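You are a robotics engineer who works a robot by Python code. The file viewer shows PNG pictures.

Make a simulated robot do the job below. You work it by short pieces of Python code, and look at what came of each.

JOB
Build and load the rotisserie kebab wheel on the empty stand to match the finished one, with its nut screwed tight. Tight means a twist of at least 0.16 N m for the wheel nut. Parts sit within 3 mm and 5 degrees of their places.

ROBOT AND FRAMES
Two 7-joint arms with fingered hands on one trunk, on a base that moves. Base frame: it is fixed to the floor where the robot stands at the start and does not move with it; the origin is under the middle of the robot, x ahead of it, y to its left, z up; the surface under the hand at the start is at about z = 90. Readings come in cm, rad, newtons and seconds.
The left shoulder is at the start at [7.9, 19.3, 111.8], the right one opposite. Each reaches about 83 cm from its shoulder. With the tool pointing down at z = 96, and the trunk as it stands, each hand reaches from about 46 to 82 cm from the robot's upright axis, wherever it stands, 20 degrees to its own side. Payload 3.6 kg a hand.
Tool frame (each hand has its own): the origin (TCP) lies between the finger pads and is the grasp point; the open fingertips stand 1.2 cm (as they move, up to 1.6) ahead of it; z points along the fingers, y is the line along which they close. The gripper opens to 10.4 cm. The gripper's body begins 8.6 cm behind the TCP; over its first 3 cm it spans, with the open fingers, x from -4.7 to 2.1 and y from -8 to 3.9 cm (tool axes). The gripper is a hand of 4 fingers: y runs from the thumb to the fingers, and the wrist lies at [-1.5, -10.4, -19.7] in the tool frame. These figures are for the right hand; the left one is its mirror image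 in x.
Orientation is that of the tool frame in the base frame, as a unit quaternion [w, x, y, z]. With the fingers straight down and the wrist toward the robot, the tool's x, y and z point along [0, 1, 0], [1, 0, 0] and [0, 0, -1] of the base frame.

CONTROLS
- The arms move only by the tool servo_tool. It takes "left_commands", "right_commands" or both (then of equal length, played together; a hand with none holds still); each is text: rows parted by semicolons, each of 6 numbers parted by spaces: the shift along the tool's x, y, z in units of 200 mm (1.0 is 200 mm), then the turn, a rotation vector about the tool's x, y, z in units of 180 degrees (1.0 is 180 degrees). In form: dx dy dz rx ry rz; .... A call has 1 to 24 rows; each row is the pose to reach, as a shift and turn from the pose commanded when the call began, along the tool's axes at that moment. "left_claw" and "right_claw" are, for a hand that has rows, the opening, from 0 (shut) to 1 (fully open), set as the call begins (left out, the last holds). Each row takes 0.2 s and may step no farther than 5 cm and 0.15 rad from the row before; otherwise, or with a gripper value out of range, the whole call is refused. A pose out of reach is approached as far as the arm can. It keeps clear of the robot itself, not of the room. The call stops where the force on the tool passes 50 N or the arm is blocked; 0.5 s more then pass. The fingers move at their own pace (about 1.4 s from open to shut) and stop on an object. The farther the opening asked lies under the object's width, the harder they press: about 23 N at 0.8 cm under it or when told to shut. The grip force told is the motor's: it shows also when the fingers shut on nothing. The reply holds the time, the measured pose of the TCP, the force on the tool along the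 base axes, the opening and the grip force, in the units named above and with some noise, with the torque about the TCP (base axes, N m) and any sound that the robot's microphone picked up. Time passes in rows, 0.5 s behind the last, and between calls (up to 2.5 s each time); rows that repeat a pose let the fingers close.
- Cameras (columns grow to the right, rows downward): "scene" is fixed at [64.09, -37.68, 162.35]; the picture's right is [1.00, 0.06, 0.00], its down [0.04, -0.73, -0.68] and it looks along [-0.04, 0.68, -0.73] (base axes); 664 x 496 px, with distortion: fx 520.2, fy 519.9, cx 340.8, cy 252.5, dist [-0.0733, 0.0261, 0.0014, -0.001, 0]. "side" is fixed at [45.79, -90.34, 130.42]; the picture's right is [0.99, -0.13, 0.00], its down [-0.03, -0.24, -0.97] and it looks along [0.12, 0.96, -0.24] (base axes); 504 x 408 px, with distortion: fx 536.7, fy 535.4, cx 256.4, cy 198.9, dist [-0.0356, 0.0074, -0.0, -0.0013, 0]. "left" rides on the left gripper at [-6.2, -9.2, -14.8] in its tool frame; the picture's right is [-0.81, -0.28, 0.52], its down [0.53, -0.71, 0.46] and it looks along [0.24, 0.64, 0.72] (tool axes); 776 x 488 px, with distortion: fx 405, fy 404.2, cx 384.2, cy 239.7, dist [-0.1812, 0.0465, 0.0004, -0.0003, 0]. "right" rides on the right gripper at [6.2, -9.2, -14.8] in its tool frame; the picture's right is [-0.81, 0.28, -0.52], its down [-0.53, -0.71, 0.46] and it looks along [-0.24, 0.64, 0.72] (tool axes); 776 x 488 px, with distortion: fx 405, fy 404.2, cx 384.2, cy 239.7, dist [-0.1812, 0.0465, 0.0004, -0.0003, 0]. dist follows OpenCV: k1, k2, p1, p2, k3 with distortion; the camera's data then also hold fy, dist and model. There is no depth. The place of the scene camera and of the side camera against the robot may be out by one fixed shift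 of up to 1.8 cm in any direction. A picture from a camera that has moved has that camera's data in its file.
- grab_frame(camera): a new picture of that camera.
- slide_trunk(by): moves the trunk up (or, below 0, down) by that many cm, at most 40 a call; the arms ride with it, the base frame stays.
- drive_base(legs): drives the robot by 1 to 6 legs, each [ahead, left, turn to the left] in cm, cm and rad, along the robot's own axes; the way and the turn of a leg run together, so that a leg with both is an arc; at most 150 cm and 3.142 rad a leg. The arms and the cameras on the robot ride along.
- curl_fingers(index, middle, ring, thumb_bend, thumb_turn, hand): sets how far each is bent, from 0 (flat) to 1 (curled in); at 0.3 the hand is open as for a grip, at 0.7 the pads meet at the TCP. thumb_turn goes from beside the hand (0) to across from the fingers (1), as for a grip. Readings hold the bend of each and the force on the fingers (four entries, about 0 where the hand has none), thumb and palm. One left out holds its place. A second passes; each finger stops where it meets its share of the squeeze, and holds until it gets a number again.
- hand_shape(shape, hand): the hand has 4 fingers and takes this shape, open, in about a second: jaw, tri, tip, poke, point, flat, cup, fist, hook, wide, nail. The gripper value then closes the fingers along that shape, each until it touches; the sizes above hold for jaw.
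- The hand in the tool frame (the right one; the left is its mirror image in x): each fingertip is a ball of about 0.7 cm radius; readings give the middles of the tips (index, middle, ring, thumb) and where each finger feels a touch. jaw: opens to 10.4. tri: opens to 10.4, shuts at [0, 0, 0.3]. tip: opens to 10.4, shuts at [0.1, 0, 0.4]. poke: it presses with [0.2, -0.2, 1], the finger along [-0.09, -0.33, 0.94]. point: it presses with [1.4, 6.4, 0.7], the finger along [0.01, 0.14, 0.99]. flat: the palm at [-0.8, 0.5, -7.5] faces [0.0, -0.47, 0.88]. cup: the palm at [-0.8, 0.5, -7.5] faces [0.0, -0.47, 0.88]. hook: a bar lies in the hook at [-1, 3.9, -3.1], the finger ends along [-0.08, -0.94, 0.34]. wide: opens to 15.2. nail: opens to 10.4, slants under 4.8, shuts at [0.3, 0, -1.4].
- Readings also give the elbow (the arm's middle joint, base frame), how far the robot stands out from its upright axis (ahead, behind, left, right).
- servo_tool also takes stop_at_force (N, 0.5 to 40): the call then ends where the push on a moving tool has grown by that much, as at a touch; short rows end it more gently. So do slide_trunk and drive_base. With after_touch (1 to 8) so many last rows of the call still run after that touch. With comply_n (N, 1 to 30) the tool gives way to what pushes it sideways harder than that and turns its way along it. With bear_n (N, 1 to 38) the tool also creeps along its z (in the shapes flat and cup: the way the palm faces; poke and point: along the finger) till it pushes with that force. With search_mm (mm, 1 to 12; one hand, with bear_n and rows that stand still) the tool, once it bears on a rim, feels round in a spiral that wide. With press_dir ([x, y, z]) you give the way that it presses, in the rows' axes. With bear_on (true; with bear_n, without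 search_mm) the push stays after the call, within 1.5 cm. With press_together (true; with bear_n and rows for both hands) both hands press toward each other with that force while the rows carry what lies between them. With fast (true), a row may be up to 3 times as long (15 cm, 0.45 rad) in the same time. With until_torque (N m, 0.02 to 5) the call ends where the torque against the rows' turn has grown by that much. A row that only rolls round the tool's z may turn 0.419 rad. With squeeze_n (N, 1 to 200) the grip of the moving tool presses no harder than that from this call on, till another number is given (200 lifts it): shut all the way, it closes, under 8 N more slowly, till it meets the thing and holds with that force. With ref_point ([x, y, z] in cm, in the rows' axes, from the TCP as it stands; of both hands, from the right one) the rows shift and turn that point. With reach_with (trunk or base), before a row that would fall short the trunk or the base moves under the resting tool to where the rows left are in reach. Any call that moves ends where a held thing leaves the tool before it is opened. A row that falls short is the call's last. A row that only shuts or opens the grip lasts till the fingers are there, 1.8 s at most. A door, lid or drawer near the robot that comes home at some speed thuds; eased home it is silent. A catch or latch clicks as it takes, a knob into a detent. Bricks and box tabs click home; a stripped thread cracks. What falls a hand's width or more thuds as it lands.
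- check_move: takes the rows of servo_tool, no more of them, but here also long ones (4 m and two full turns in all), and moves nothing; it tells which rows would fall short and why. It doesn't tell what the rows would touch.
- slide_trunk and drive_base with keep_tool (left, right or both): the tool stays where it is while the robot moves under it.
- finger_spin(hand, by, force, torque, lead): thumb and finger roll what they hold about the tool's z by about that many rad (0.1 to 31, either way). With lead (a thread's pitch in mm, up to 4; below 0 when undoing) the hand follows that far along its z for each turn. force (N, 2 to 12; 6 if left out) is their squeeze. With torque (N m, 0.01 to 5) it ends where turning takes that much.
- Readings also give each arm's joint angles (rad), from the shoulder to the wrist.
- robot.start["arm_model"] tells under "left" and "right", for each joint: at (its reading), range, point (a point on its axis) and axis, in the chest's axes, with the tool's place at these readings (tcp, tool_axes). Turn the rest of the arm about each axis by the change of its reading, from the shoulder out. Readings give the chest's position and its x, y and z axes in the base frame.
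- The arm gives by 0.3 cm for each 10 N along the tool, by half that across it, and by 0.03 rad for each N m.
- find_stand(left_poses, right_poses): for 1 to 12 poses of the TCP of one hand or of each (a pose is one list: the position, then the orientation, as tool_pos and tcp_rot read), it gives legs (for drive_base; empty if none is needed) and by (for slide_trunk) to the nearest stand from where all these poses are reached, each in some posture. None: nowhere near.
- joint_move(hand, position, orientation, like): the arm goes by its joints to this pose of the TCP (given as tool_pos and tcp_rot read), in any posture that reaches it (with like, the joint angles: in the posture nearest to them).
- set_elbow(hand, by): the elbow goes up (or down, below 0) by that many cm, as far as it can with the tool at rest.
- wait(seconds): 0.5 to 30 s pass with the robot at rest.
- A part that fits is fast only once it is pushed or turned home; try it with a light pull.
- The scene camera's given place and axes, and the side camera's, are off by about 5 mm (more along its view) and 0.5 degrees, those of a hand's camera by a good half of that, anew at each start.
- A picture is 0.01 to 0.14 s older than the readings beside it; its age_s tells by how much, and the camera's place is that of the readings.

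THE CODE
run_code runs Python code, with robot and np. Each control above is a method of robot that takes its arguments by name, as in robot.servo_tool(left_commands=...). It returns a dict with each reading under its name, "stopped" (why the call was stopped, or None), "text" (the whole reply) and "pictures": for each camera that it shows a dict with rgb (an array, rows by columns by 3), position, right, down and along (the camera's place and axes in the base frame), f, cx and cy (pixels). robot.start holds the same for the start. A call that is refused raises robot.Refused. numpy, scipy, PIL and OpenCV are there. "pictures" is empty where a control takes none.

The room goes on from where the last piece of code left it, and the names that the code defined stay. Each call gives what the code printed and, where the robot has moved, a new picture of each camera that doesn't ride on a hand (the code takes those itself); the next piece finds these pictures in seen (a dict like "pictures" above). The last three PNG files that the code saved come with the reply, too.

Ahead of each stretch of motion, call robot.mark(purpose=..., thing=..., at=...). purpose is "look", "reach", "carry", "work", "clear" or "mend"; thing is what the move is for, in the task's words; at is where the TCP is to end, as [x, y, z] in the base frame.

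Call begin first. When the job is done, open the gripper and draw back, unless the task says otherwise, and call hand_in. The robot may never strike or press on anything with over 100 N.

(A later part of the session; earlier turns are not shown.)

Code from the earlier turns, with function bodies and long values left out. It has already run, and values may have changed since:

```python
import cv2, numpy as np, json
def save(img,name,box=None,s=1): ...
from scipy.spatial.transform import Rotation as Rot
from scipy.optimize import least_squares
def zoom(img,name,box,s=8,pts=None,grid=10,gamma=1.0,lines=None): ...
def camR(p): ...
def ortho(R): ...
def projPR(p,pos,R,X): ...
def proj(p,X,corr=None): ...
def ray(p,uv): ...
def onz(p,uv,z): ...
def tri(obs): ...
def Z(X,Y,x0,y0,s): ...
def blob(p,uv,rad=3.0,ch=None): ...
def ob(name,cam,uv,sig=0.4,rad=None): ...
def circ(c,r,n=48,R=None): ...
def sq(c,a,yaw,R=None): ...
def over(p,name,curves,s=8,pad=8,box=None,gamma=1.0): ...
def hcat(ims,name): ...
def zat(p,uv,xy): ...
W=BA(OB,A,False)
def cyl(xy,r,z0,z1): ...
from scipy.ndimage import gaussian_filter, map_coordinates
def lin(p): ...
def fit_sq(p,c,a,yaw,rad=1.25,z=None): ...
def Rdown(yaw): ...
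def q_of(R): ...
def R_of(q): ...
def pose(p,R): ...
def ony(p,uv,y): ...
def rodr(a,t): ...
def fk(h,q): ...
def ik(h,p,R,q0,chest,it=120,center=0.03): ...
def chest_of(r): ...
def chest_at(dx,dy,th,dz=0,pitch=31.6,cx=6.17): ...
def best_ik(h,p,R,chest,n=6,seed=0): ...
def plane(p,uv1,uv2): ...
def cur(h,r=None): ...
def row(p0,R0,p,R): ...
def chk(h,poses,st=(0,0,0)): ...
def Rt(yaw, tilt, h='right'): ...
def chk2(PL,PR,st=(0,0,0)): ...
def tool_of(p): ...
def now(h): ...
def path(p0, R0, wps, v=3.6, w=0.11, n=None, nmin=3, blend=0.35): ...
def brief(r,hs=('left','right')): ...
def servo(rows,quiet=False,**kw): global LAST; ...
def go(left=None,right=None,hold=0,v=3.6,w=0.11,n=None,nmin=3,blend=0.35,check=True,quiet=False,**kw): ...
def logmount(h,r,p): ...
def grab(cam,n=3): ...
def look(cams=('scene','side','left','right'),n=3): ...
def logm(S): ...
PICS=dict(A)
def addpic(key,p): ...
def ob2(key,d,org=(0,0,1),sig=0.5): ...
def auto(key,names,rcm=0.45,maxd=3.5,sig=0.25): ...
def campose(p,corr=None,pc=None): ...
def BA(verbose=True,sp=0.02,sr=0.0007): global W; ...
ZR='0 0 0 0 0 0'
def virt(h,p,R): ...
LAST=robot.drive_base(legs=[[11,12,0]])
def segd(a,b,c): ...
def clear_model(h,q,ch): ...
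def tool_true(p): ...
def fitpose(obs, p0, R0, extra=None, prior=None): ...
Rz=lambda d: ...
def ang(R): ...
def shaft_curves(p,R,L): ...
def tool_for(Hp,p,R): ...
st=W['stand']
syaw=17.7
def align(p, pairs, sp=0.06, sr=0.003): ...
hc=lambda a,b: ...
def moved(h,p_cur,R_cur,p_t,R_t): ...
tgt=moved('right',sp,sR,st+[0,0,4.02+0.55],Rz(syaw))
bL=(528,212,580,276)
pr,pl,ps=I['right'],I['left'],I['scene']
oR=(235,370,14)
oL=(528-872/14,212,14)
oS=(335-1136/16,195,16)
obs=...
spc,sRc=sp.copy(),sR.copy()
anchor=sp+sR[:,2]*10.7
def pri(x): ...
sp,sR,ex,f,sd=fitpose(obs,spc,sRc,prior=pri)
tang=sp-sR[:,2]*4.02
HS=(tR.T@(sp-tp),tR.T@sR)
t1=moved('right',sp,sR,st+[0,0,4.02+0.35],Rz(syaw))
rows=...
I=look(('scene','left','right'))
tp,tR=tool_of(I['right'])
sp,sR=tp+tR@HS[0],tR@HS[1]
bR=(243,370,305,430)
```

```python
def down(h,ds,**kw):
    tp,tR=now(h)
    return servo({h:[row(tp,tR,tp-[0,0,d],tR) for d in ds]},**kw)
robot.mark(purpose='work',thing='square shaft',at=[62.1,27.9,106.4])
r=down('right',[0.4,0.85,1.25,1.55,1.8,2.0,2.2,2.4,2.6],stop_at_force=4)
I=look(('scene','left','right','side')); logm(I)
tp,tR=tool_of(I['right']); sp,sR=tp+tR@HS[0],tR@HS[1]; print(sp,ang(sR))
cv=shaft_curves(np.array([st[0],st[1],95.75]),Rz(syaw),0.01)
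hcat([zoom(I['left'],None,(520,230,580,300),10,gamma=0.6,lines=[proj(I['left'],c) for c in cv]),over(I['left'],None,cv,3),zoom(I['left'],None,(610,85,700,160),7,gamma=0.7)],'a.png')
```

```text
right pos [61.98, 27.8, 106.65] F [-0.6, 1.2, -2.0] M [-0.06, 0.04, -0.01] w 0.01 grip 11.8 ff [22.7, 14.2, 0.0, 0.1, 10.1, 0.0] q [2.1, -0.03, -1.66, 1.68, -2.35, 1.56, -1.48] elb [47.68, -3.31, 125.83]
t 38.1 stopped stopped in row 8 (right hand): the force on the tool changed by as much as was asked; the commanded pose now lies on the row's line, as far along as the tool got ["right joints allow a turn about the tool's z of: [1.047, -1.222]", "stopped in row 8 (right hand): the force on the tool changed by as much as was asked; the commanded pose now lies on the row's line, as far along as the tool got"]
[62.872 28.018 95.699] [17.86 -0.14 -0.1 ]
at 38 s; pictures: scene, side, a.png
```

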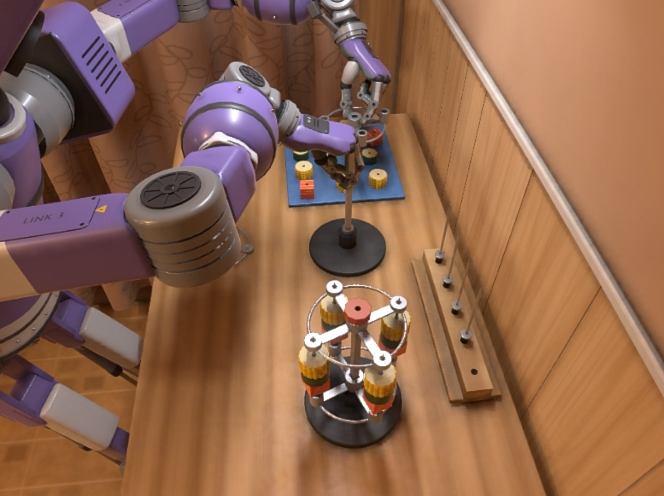

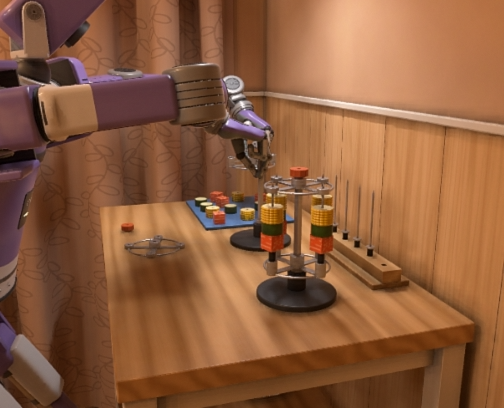

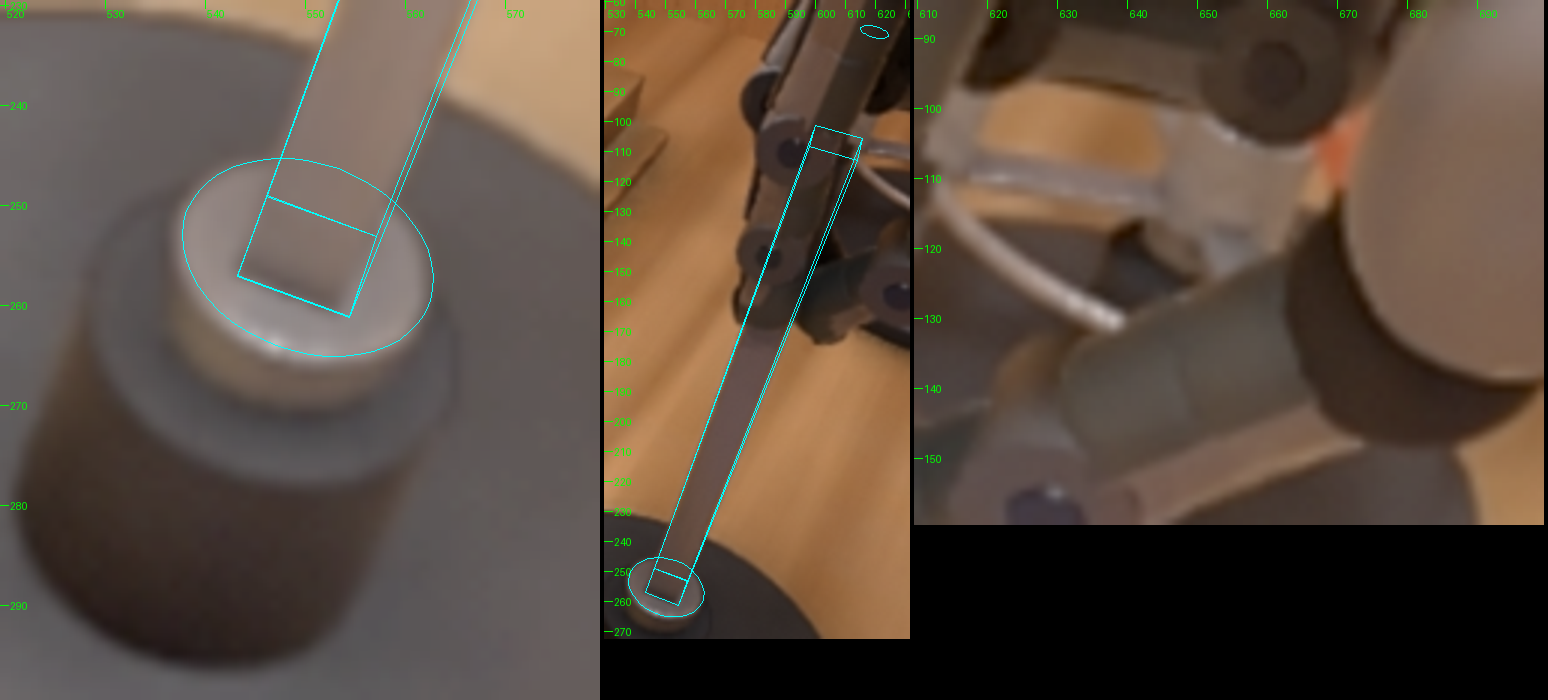

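```python
robot.mark(purpose='clear',thing='square shaft',at=[66,22,118])
r=servo({'right':[ZR,ZR]},right_claw=0.5); print(LAST['right_fingertips'])
J0=look(('left','right'))
hcat([zoom(J0['left'],None,(500,0,720,300),3,grid=20,lines=[proj(J0['left'],c) for c in cv]),zoom(J0['right'],None,(230,150,500,450),3,grid=20)],'a.png')
```

```text
right pos [61.99, 27.81, 106.64] F [0.7, 1.3, 0.0] M [-0.04, 0.01, -0.01] w 5.3 grip 0.0 ff [0.1, 0.0, 0.1, 0.1, 0.1, 0.0] q [2.1, -0.03, -1.66, 1.68, -2.35, 1.56, -1.48] elb [47.68, -3.31, 125.83]
t 40.1 stopped None ["right joints allow a turn about the tool's z of: [1.047, -1.222]"]
[[0.97, 3.28, 0.36], [-0.83, 3.27, 0.46], [-2.46, -0.66, -5.52], [0.02, -3.41, 0.35]]
at 40 s; pictures: scene, side, a.png
```

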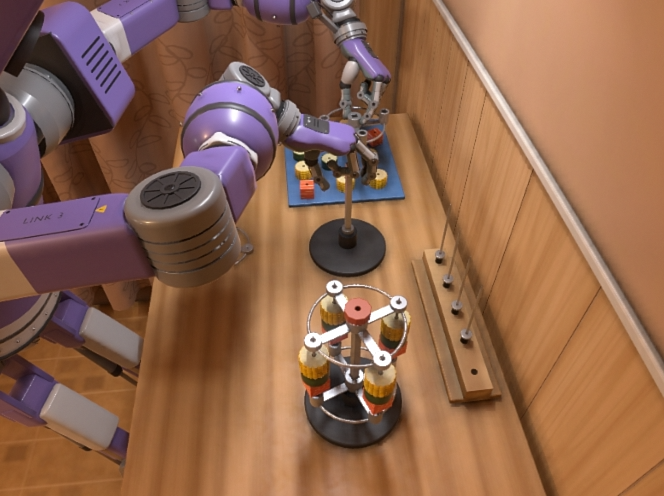

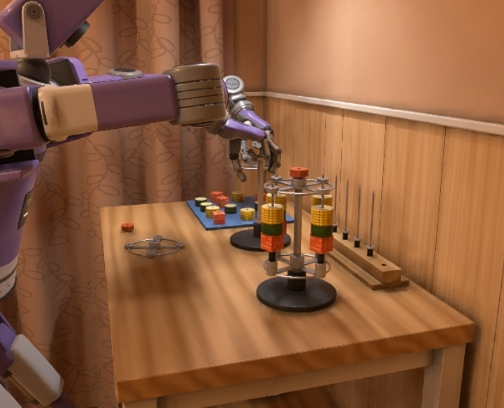

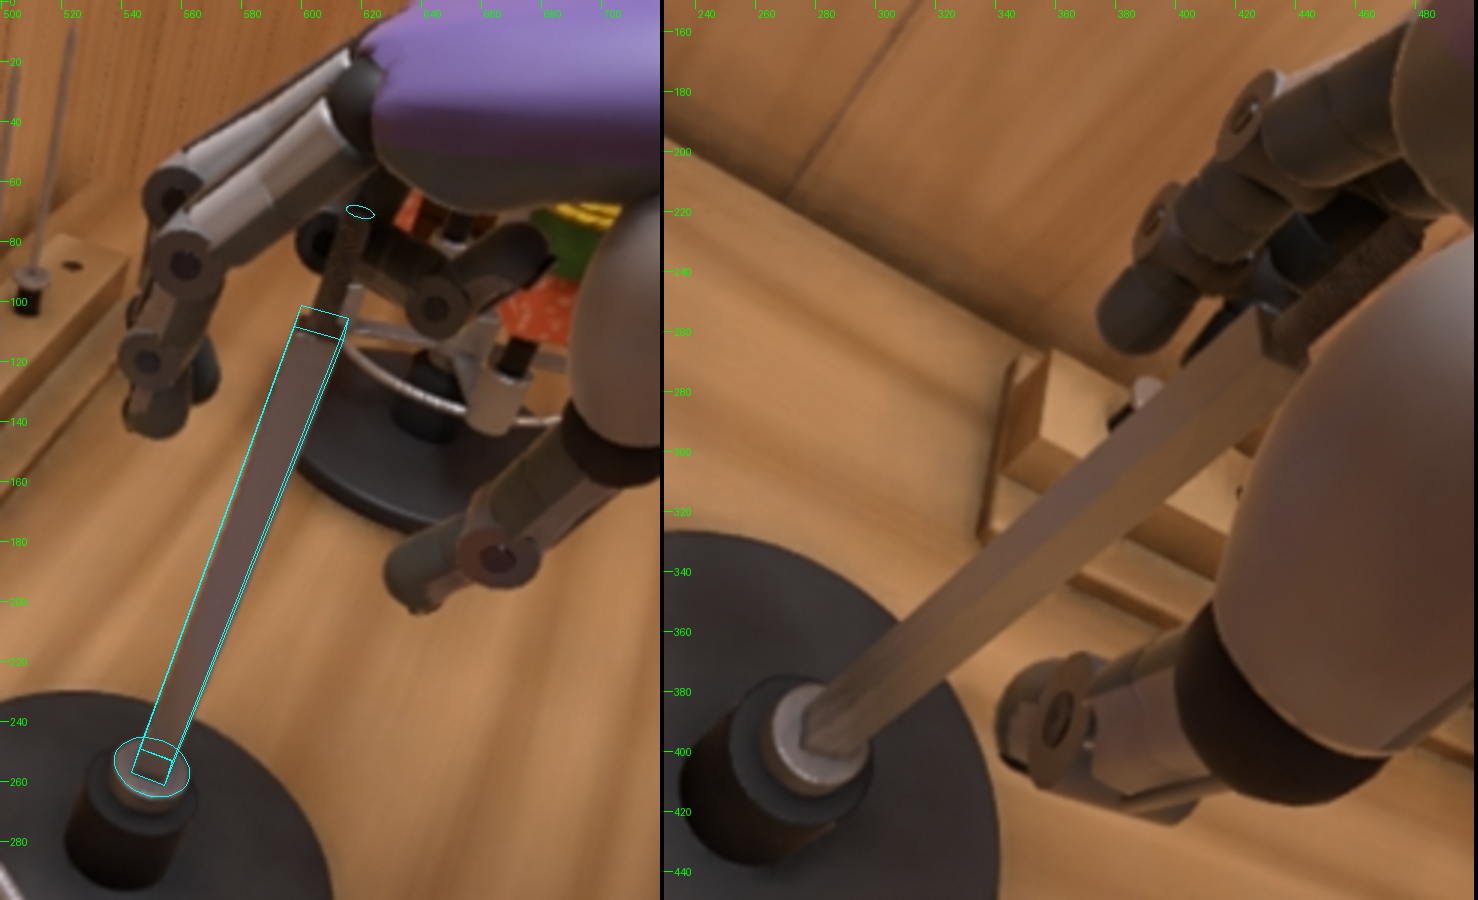

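```python
p,R=now('right')
r=go(right=[(p+[0,0,10.5],R),([70,16,117.5],Rdown(9.5))],blend=0.2)
robot.mark(purpose='reach',thing='skewer',at=[81.75,6.4,105.3])
LAST=robot.hand_shape(shape='tip',hand='right')
K=W['K4t']
r=go(right=[([K[0]-2,K[1]+1,114],Rdown(9.5)),([K[0],K[1],111],Rdown(9.5))],right_claw=0.2,v=2.5)
print(LAST['right_fingertips'])
J=look(); logm(J)
zoom(J['left'],'a.png',(400,50,660,480),3,grid=20)
hcat([zoom(J['left'],None,(590,58,635,125),12),zoom(J['scene'],None,(335,135,362,175),18),zoom(J['side'],None,(250,128,277,168),18)],'b.png')
```

```text
right pos [70.03, 15.93, 117.6] F [0.4, 0.5, -0.3] M [0.0, 0.0, 0.0] w 5.24 grip 0.1 ff [0.1, 0.1, 0.0, 0.0, 0.1, 0.0] q [2.21, 0.24, -1.42, 1.38, -1.92, 1.46, -2.16] elb [46.77, -11.62, 129.92]
t 42.6 stopped None ["right joints allow a turn about the tool's z of: [1.222, -0.524]"]
right pos [82.08, 6.51, 110.74] F [-0.6, 0.7, -0.3] M [0.01, 0.02, -0.01] w 1.75 grip 0.1 ff [0.0, 0.0, 0.0, 0.0, 0.1, 0.0] q [2.07, 0.24, -1.43, 0.88, -1.9, 1.18, -2.63] elb [47.54, -11.66, 125.78]
t 46.0 stopped None ["right joints allow a turn about the tool's z of: [0.873, -0.175]"]
[[0.01, 1.64, 0.39], [-0.86, -0.43, -4.74], [-2.46, -0.66, -5.52], [0.03, -1.71, 0.38]]
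at 46 s; pictures: scene, side, a.png, b.png
```

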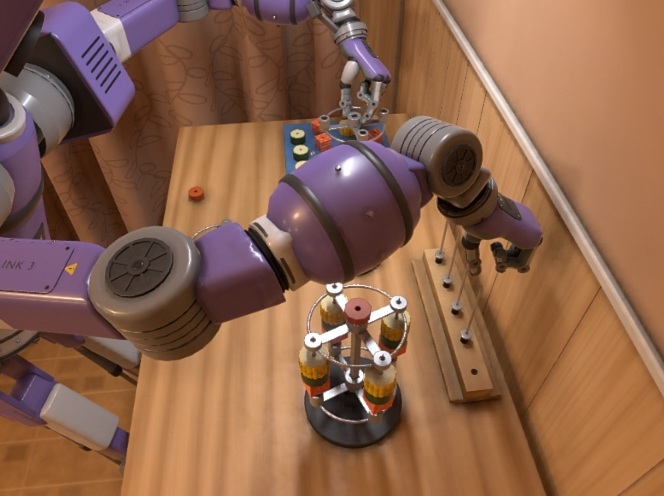

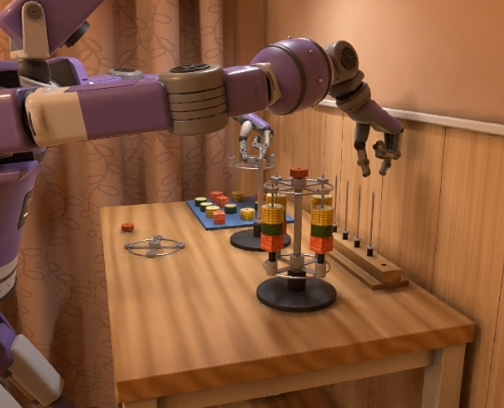

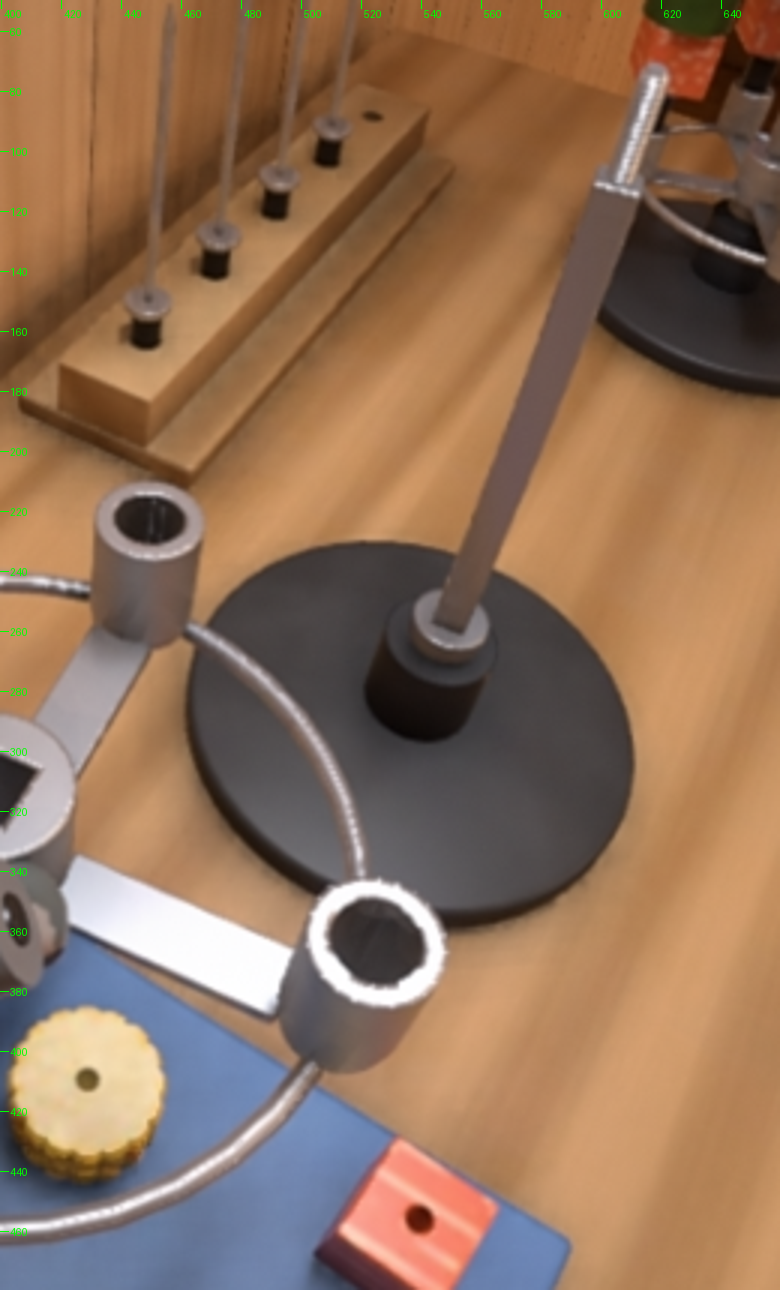

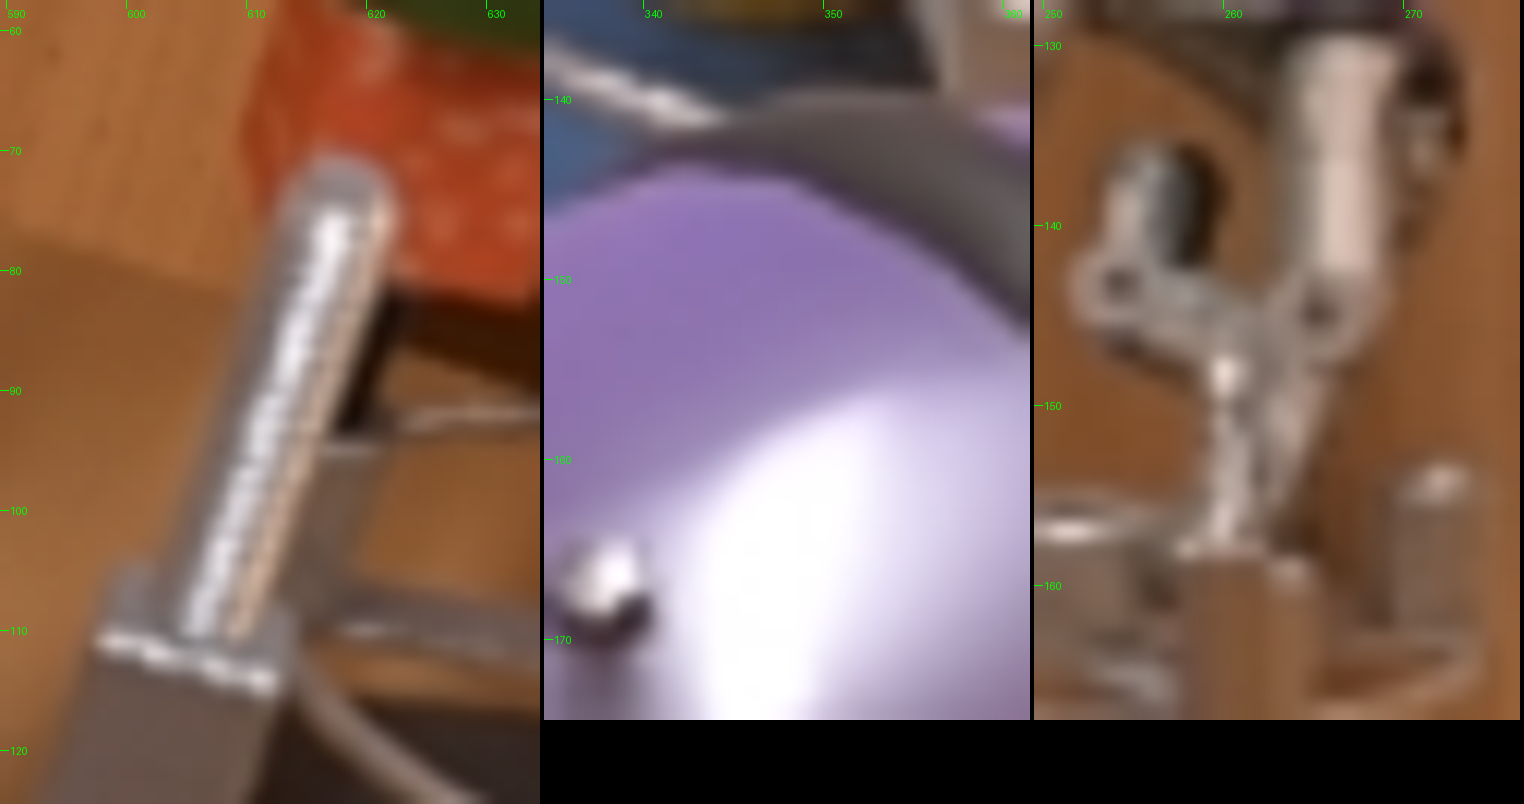

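```python
def edgefit(pics_curves,x0,prior=None,rng=(3,2,1.5),sig=0.5,verbose=False):
    # pics_curves: list of (picture, fn(x)->list of (Nx3 points, polarity or 0)); snaps points to the nearest strong edge
    x=np.array(x0,float)
    for rg in rng:
        T=[]
        for p,fn in pics_curves:
            if 'sm' not in p: p['sm']=np.stack([gaussian_filter(p['rgb'][...,c].astype(float),0.6) for c in range(3)],-1)
            tt=[]
            for P,pol in fn(x):
                uv=proj(p,P); t=np.gradient(uv,axis=0); n=np.c_[t[:,1],-t[:,0]]; n/=np.linalg.norm(n,axis=1)[:,None]+1e-9
                s=np.arange(-rg-0.5,rg+0.51,0.125); Q=uv[:,None]+n[:,None]*s[None,:,None]
                V=np.stack([map_coordinates(p['sm'][...,c],[Q[...,1],Q[...,0]],order=1,mode='nearest') for c in range(3)],-1)
                g=V[:,8:]-V[:,:-8]; sm=s[4:-4]
                m=np.linalg.norm(g,axis=2) if pol==0 else np.clip(pol*g.sum(2)/1.73,0,None)
                k=m.argmax(1); mx=m.max(1)
                wgt=np.clip(m-0.7*mx[:,None],0,None)*(abs(sm[None]-sm[k][:,None])<1.1); off=(wgt*sm).sum(1)/(wgt.sum(1)+1e-9)
                w=np.clip(mx/15,0,1)*(k>0)*(k<len(sm)-1)*(uv[:,1]<p['rgb'].shape[0]-2)*(uv[:,1]>1)*(uv[:,0]>1)*(uv[:,0]<p['rgb'].shape[1]-2)
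                tt.append((uv+n*off[:,None],n,w))
            T.append(tt)
        def res(x):
            out=[]
            for (p,fn),tt in zip(pics_curves,T):
                cv=fn(x); uv=proj(p,np.vstack([c[0] for c in cv])); q,n,w=[np.concatenate([t[i] for t in tt]) for i in range(3)]
                out.append(((uv-q)*n).sum(1)*w/sig)
            if prior is not None: out.append(prior(x))
            return np.concatenate(out)
        s=least_squares(res,x,loss='cauchy',x_scale='jac'); x=s.x
    return x,np.sqrt(np.diag(np.linalg.pinv(s.jac.T@s.jac))),np.median(abs(s.fun))*sig
pl=J['left']; o12=(590,58,12)
print(align(pl,[(W['K1'],Z(148,301,400,50,3),.5),(W['K4'],Z(333,127,400,50,3),.5),(W['C2'],blob(pl,Z(87,1079,400,50,3),7),.3),(W['M1'],blob(pl,Z(420,1219,400,50,3),8),.3),(np.r_[st[:2],95.7],Z(451,617,400,50,3),.7)]),pl['pc'])
pr=J0['right']; o3=(230-664/3,150,3)
shp=np.r_[st[:2],95.7]
print(align(pr,[(shp+Rz(syaw)@[-.5,.5,0],Z(801,746,*o3),.7),(shp,Z(819,734,*o3),.7)]))
obs=[(pl,lambda e:(.5,.5,e[0]),Z(92,642,*o12),.5),(pl,lambda e:(-.5,.5,e[0]),Z(280,690,*o12),.5),(pl,lambda e:(.5,-.5,e[0]),Z(118,565,*o12),.7),(pl,lambda e:(-.5,-.5,e[0]),Z(300,608,*o12),.7),(pl,lambda e:(0,0,e[1]),Z(340,185,*o12),.7),
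(pr,lambda e:(.5,.5,e[0]),Z(1257,307,*o3),1.5),(pr,lambda e:(-.5,.5,e[0]),Z(1263,350,*o3),1.5),(pr,lambda e:(-.5,-.5,e[0]),Z(1308,370,*o3),1.5),(J['side'],lambda e:(0,0,e[0]),Z(1250,555,250-1034/18,128,18),.6)]
sp,sR,ex,f,sd=fitpose(obs,shp,Rz(syaw),[14.4,16.85],prior=lambda x:np.r_[(x[:3]-shp)/0.03,x[3:5]/0.01]); print(sp,ang(sR),ex,f.round(1),sd)
print('square top',sp+sR[:,2]*ex[0],'stud',sp+sR[:,2]*ex[1])
def PR(x,R0): return x[:3],Rot.from_rotvec(x[3:6]).as_matrix()@R0
def line(a,b,n=6): return np.linspace(a,b,n+2)[1:-1]
def lw_model(cups=(1,2,3),hub=True,ri=0.63,ro=0.92):
    cv=[]
    for k in cups:
        c=[5.81*np.cos(k*np.pi/2),5.81*np.sin(k*np.pi/2),2.4]; cv+=[(circ(c,ri,24),0)]
    if hub:
        s=sq([0,0,2.12],1.15,0); cv+=[(line(s[i],s[i+1]),0) for i in range(4)]
    return cv
o2=(0,0,2)
tp,tR=tool_true(pl)
obs=[(pl,(0,-5.81,2.4),Z(150,520,400,50,3),.5),(pl,(-5.81,0,2.4),Z(376,941,400,50,3),.5),(pl,(0,5.81,2.4),Z(637,859,*o2),1),(pl,(0,0,2.12),Z(789,624,*o2),1)]
wp_,wR,_,f,sd=fitpose(obs,tp-[0,0,1.8],Rz(18)); print(wp_,ang(wR),f.round(1),sd)
def fn(x):
    p,R=PR(x,wR); return [(c@R.T+p,pol) for c,pol in lw_model(ri=x[6])]
x,sd,md=edgefit([(pl,fn)],np.r_[wp_,0,0,0,0.63],rng=(2.5,1.5,1.5)); print(x,sd,md,ang(PR(x,wR)[1]))
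over(pl,'a.png',[c for c,_ in fn(x)],5,pad=14)
```

```text
[-0.441 -0.645  0.835 -0.575 -0.104  0.294  0.201  0.007 -0.533  0.7  ] [-0.006  0.02  -0.064  0.001  0.001  0.   ]
[-1.176  0.578  2.002 -1.528]
[62.833 27.98  95.7  ] [17.88 -0.06  0.21] [14.358 16.83 ] [-0.7 -0.3  0.1  0.9 -0.7 -1.2 -0.1 -0.   0.7  0.2 -0.8 -1.9  0.   0.3  2.2  1.8 -2.  -0.5 -0.1 -0.1 -0.   0.4 -0.1] [0.03  0.03  0.03  0.004 0.003 0.035 0.049 0.062]
square top [ 62.817  27.928 110.058] stud [ 62.815  27.919 112.53 ]
[ 62.866  45.924 105.249] [17.25  4.13 -1.94] [-0.4 -0.3  0.1  0.1 -0.3 -0.7  1.   1.9] [0.058 0.051 0.078 0.02  0.021 0.006]
[ 62.987  45.967 105.37    0.052  -0.039   0.002   0.622] [0.013 0.018 0.029 0.005 0.005 0.002 0.005] 0.27990086286510313 [17.37  1.89  1.03]
at 46 s; pictures: a.png
```

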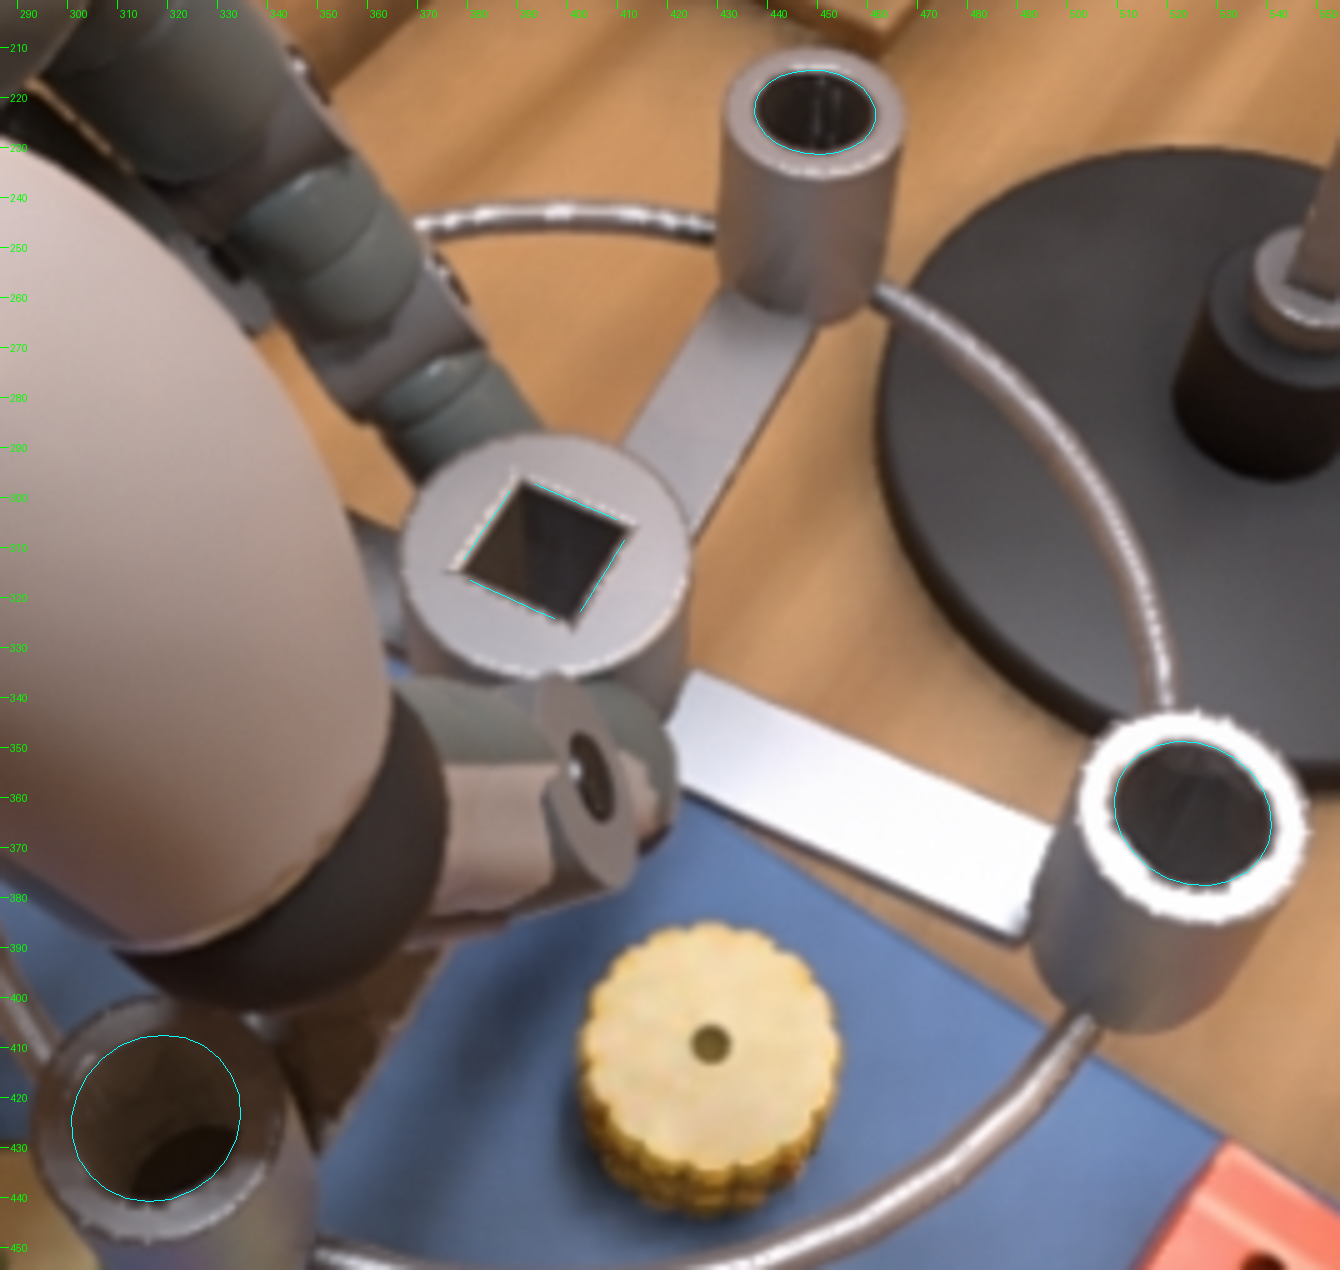

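```python
def lw_model(cups=(1,2,3),ri=0.62,rr=5.8,zr=0.2,zs=0.4,ws=0.5):
    cv=[]
    for k in cups:
        c=[5.81*np.cos(k*np.pi/2),5.81*np.sin(k*np.pi/2),2.4]; cv+=[(circ(c,ri,24),0)]
    s=sq([0,0,2.12],1.15,0); cv+=[(line(s[i],s[i+1]),0) for i in range(4)]
    cv+=[(circ([0,0,2.12],1.25,32)[[20,21,22,23,24,25,26,27,28,29,30,31]],0)]
    for a0,a1 in [(105,165),(195,255),(285,315)]:
        t=np.radians(np.linspace(a0,a1,12)); cv+=[(np.c_[rr*np.cos(t),rr*np.sin(t),0*t+zr],'ring')]
    return cv
def lw_fn(p,R0,zr=0.2,rr=5.8,rw=0.16):
    cam=campose(p)[0]
    def fn(x):
        pp,R=PR(x,R0); out=[]
        for c,pol in lw_model(ri=x[6],rr=x[7] if len(x)>7 else rr,zr=x[8] if len(x)>8 else zr):
            c=c@R.T+pp
            if pol=='ring':
                t=np.gradient(c,axis=0); n=np.cross(t,c-cam); n/=np.linalg.norm(n,axis=1)[:,None]
                out+=[(c+rw*n,0),(c-rw*n,0)]
            else: out.append((c,pol))
        return out
    return fn
pD=PICS['Dl']; b0=np.mean([W[k] for k in ['Bxp','Bxm','Byp','Bym']],0)-[0,0,2.4]
fnD=lw_fn(pD,Rz(10))
x,sd,md=edgefit([(pD,fnD)],np.r_[b0,0,0,0,0.62,5.8,0.2],prior=lambda x:x[3:5]/0.001,rng=(4,2.5,1.5,1.5)); print(b0,x,sd,md)
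i1=over(pD,None,[c for c,_ in fnD(x)],3,pad=14); rr_,zr_=x[7],x[8]
fn=lw_fn(pl,wR,zr_,rr_)
x,sd,md=edgefit([(pl,fn)],np.r_[62.987,45.967,105.37,0.052,-0.039,0.002,0.622],rng=(4,2.5,1.5,1.5)); print(x,sd,md,ang(PR(x,wR)[1]))
wp_,wR_=PR(x,wR)
i2=over(pl,None,[c for c,_ in fn(x)],3,pad=14)
cvw=[circ([5.81*np.cos(k*np.pi/2),5.81*np.sin(k*np.pi/2),z],0.92)@wR_.T+wp_ for k in range(4) for z in (0,2.4)]
hcat([i1,i2],'a.png'); over(J['side'],'b.png',cvw,16)
```

```text
[45.501 -3.6   90.197] [45.521 -3.623 90.174  0.    -0.    -0.001  0.622  5.795  0.298] [0.006 0.009 0.016 0.001 0.001 0.001 0.003 0.009 0.02 ] 0.18997418123912263
[ 62.995  45.95  105.356   0.045  -0.039   0.001   0.624] [0.011 0.014 0.024 0.003 0.003 0.001 0.005] 0.1841635642419531 [17.28  1.87  0.67]
at 46 s; pictures: a.png, b.png
```

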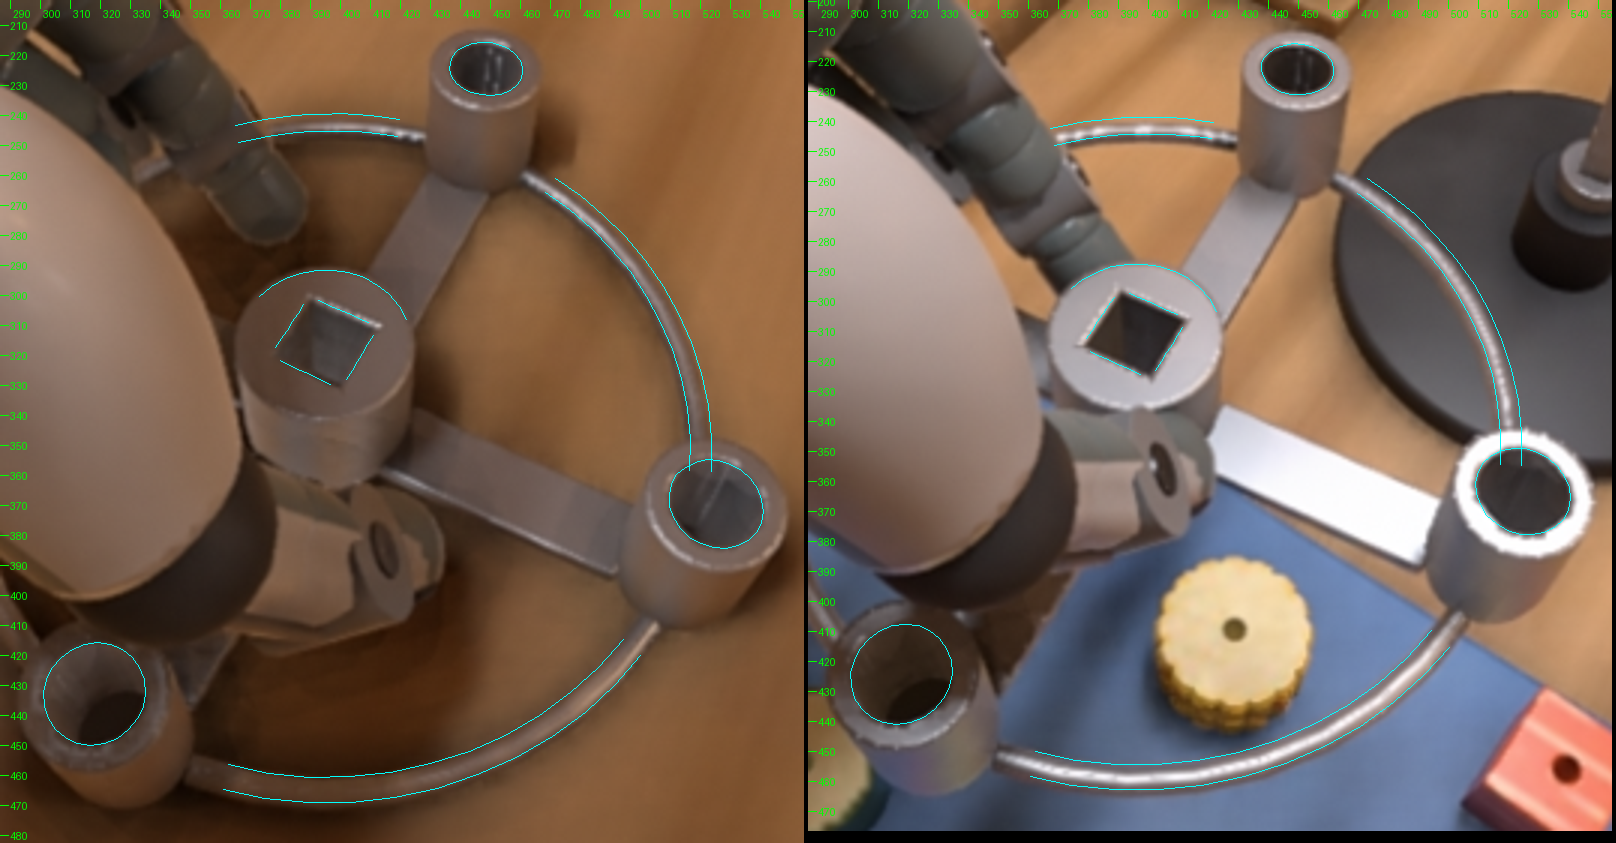

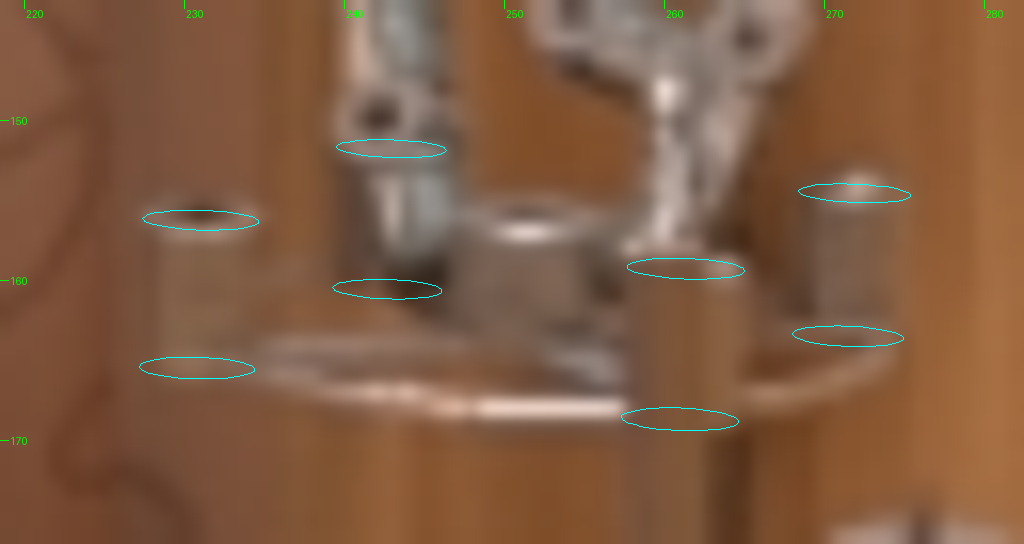

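```python
wR_=Rot.from_euler('zyx',[17.28,1.7,0.6],degrees=True).as_matrix()
tp,tR=tool_true(pl); HW=(tR.T@(wp_-tp),tR.T@wR_); print(HW)
SQ=sp+sR[:,2]*14.36; STUD=sp+sR[:,2]*16.83; shx=SQ[:2]
robot.mark(purpose='carry',thing='lower wheel',at=[62.9,28,97.3])
r=go(left=[tool_for(HW,[63,42,115.5],Rz(syaw)),tool_for(HW,[*shx,115.5],Rz(syaw)),tool_for(HW,[*shx,113.1],Rz(syaw))],v=3.0,hold=1)
L=look(('left','side','right')); logm(L); pl=L['left']
tp,tR=tool_of(pl); wp_,wR=tp+tR@HW[0],tR@HW[1]; print(wp_,ang(wR))
fn=lw_fn(pl,wR,zr_,rr_)
x,sd,md=edgefit([(pl,fn)],np.r_[wp_,0,0,0,0.622],rng=(3,2,1.5)); print(x,sd,md,ang(PR(x,wR)[1]))
zoom(pl,'a.png',(280,200,560,488),4,lines=[proj(pl,c) for c in shaft_curves(sp,sR,0.01)]+[proj(pl,circ(st,7)-[0,0,3.7])],grid=20)
zoom(L['side'],'b.png',(230,120,295,185),14)
```

```text
(array([0.504, 0.033, 1.523]), array([[ 0.618,  0.61 , -0.497],
       [ 0.714, -0.7  ,  0.029],
       [-0.33 , -0.373, -0.867]]))
left pos [62.81, 28.34, 114.74] F [0.9, -0.6, -0.6] M [0.0, -0.02, 0.02] w 2.03 grip 18.5 ff [15.8, 0.1, 0.1, 0.0, 15.9, 0.0] q [-0.71, 2.08, 1.22, 1.71, 2.21, -0.86, 0.16] elb [32.91, 57.39, 129.34]
t 49.0 stopped None ["left joints allow a turn about the tool's z of: [1.571, -1.92]"]
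[ 62.695  28.016 113.157] [17.51  0.09 -0.25]
[ 62.701  28.026 113.155   0.005  -0.015  -0.018   0.623] [0.009 0.013 0.019 0.003 0.003 0.001 0.004] 0.1360908625616335 [16.47 -0.75  0.02]
at 49 s; pictures: scene, side, a.png, b.png
```

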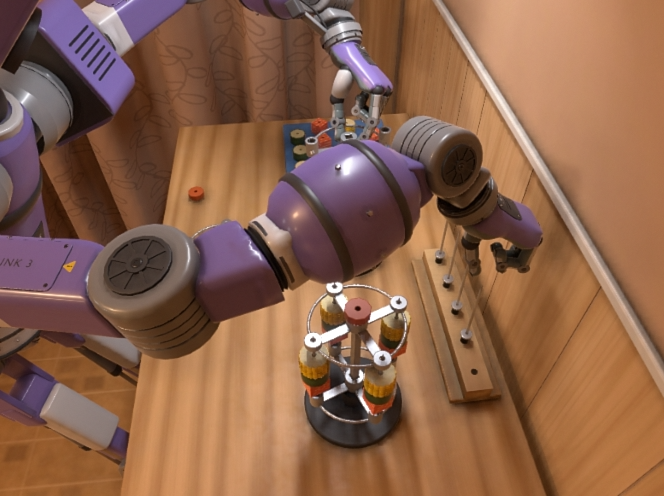

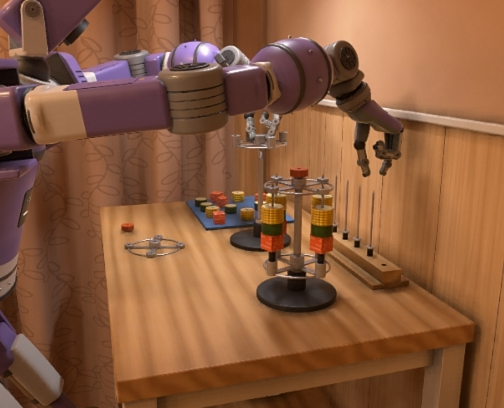

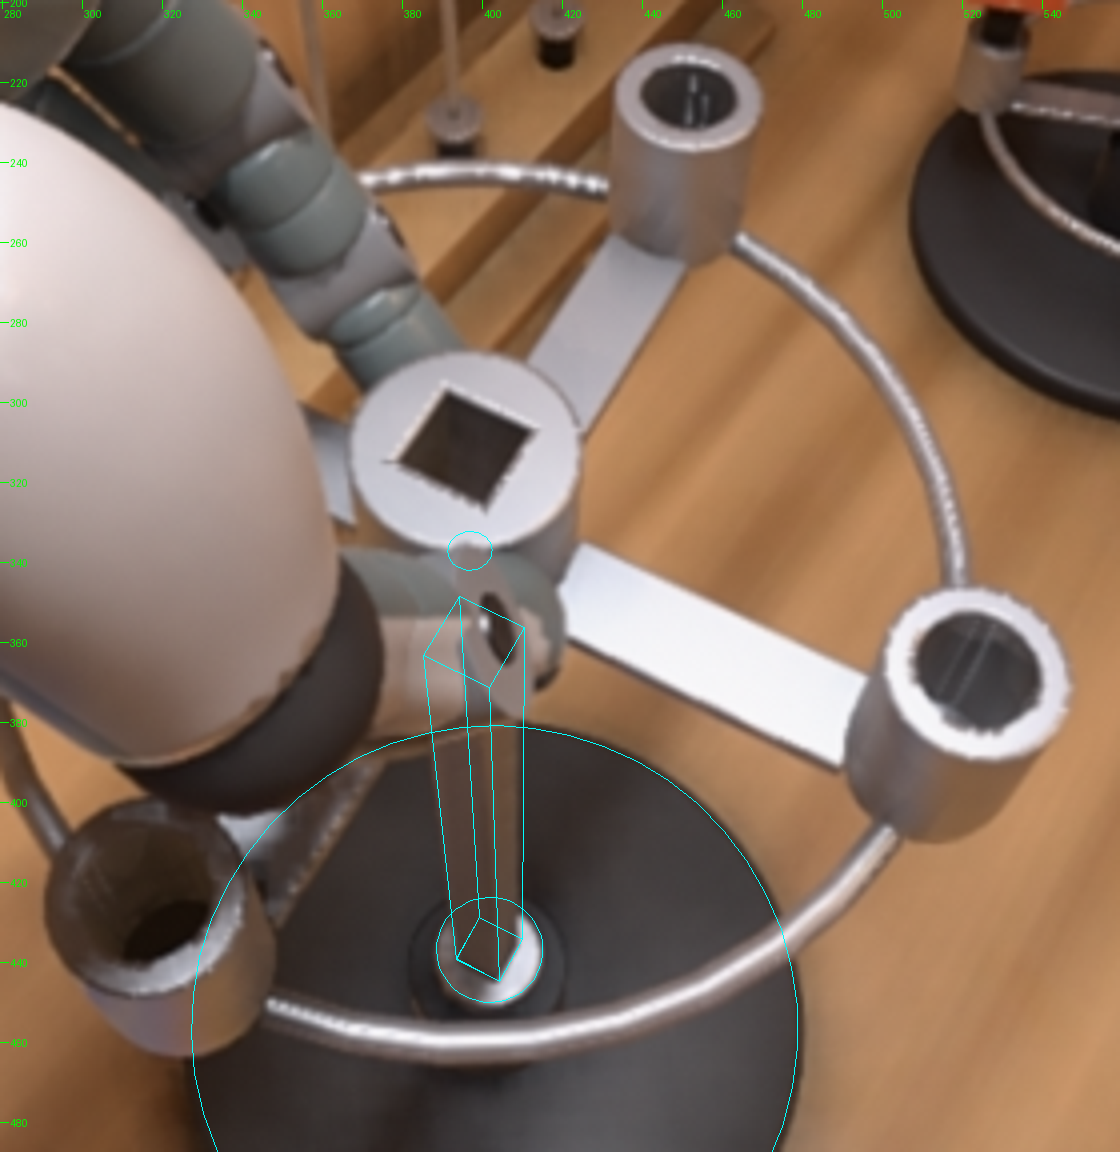

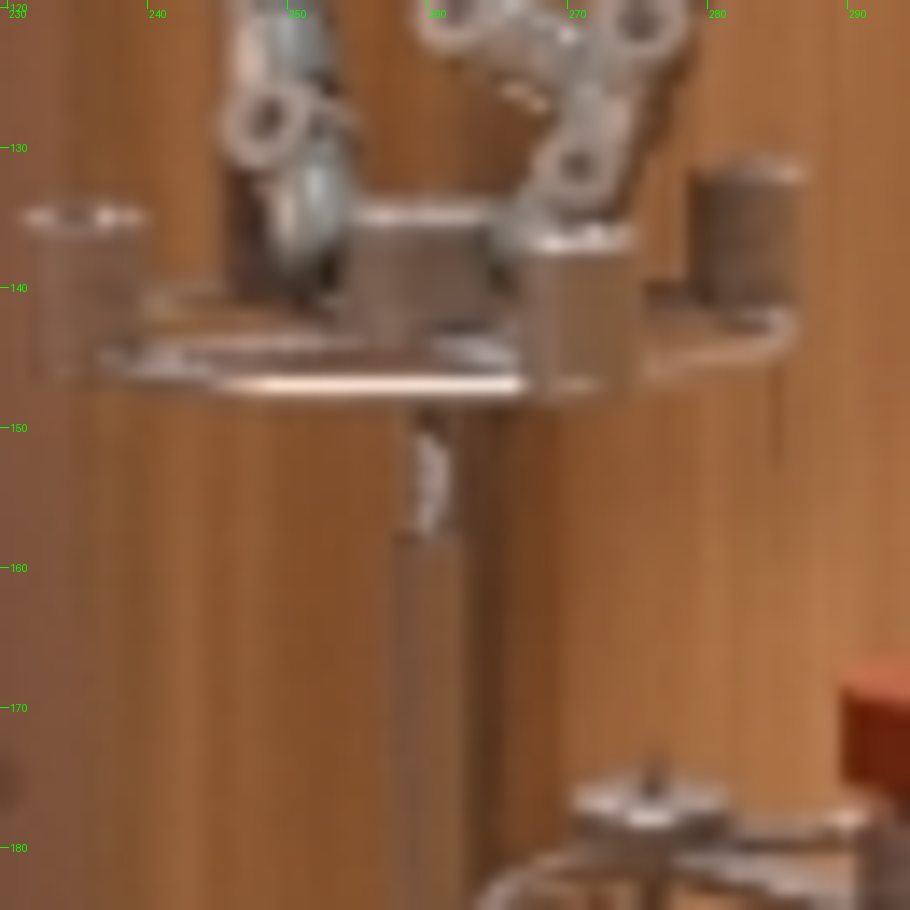

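```python
wp_,wR=PR(x,wR); tp,tR=tool_of(pl); HW=(tR.T@(wp_-tp),tR.T@wR)
t1=moved('left',wp_,wR,[62.86,27.99,112.8],Rz(syaw)); 
rows=[row(tp,tR,t1[0]-[0,0,d],t1[1]) for d in (0,0.4,0.9,1.4,1.9,2.25,2.4)]
r=servo({'left':rows},stop_at_force=3)
L=look(('left','side')); logm(L); pl=L['left']
tp,tR=tool_of(pl); wp_,wR=tp+tR@HW[0],tR@HW[1]; print(wp_,ang(wR))
fn=lw_fn(pl,wR,zr_,rr_)
x,sd,md=edgefit([(pl,fn)],np.r_[wp_,0,0,0,0.622],rng=(3,2,1.5)); print(x,sd,md,ang(PR(x,wR)[1]))
hcat([zoom(pl,None,(360,280,430,345),10,gamma=0.7),zoom(pl,None,(365,365,435,460),10,gamma=0.7)],'a.png')
zoom(L['side'],'b.png',(230,130,295,185),14)
```

```text
left pos [62.93, 28.33, 112.03] F [-0.2, -0.3, -1.7] M [-0.04, 0.0, -0.03] w 2.03 grip 18.0 ff [15.9, 0.1, 0.0, 0.0, 15.9, 0.0] q [-0.75, 2.08, 1.19, 1.73, 2.18, -0.79, 0.17] elb [33.05, 57.54, 128.65]
t 50.8 stopped None ["left joints allow a turn about the tool's z of: [1.571, -1.92]"]
[ 62.833  27.934 110.478] [17.69 -0.17  0.1 ]
[ 62.833  27.917 110.456  -0.003  -0.004   0.001   0.623] [0.01  0.014 0.023 0.003 0.003 0.001 0.004] 0.17302785772167006 [17.72 -0.37 -0.1 ]
at 51 s; pictures: scene, side, a.png, b.png
```

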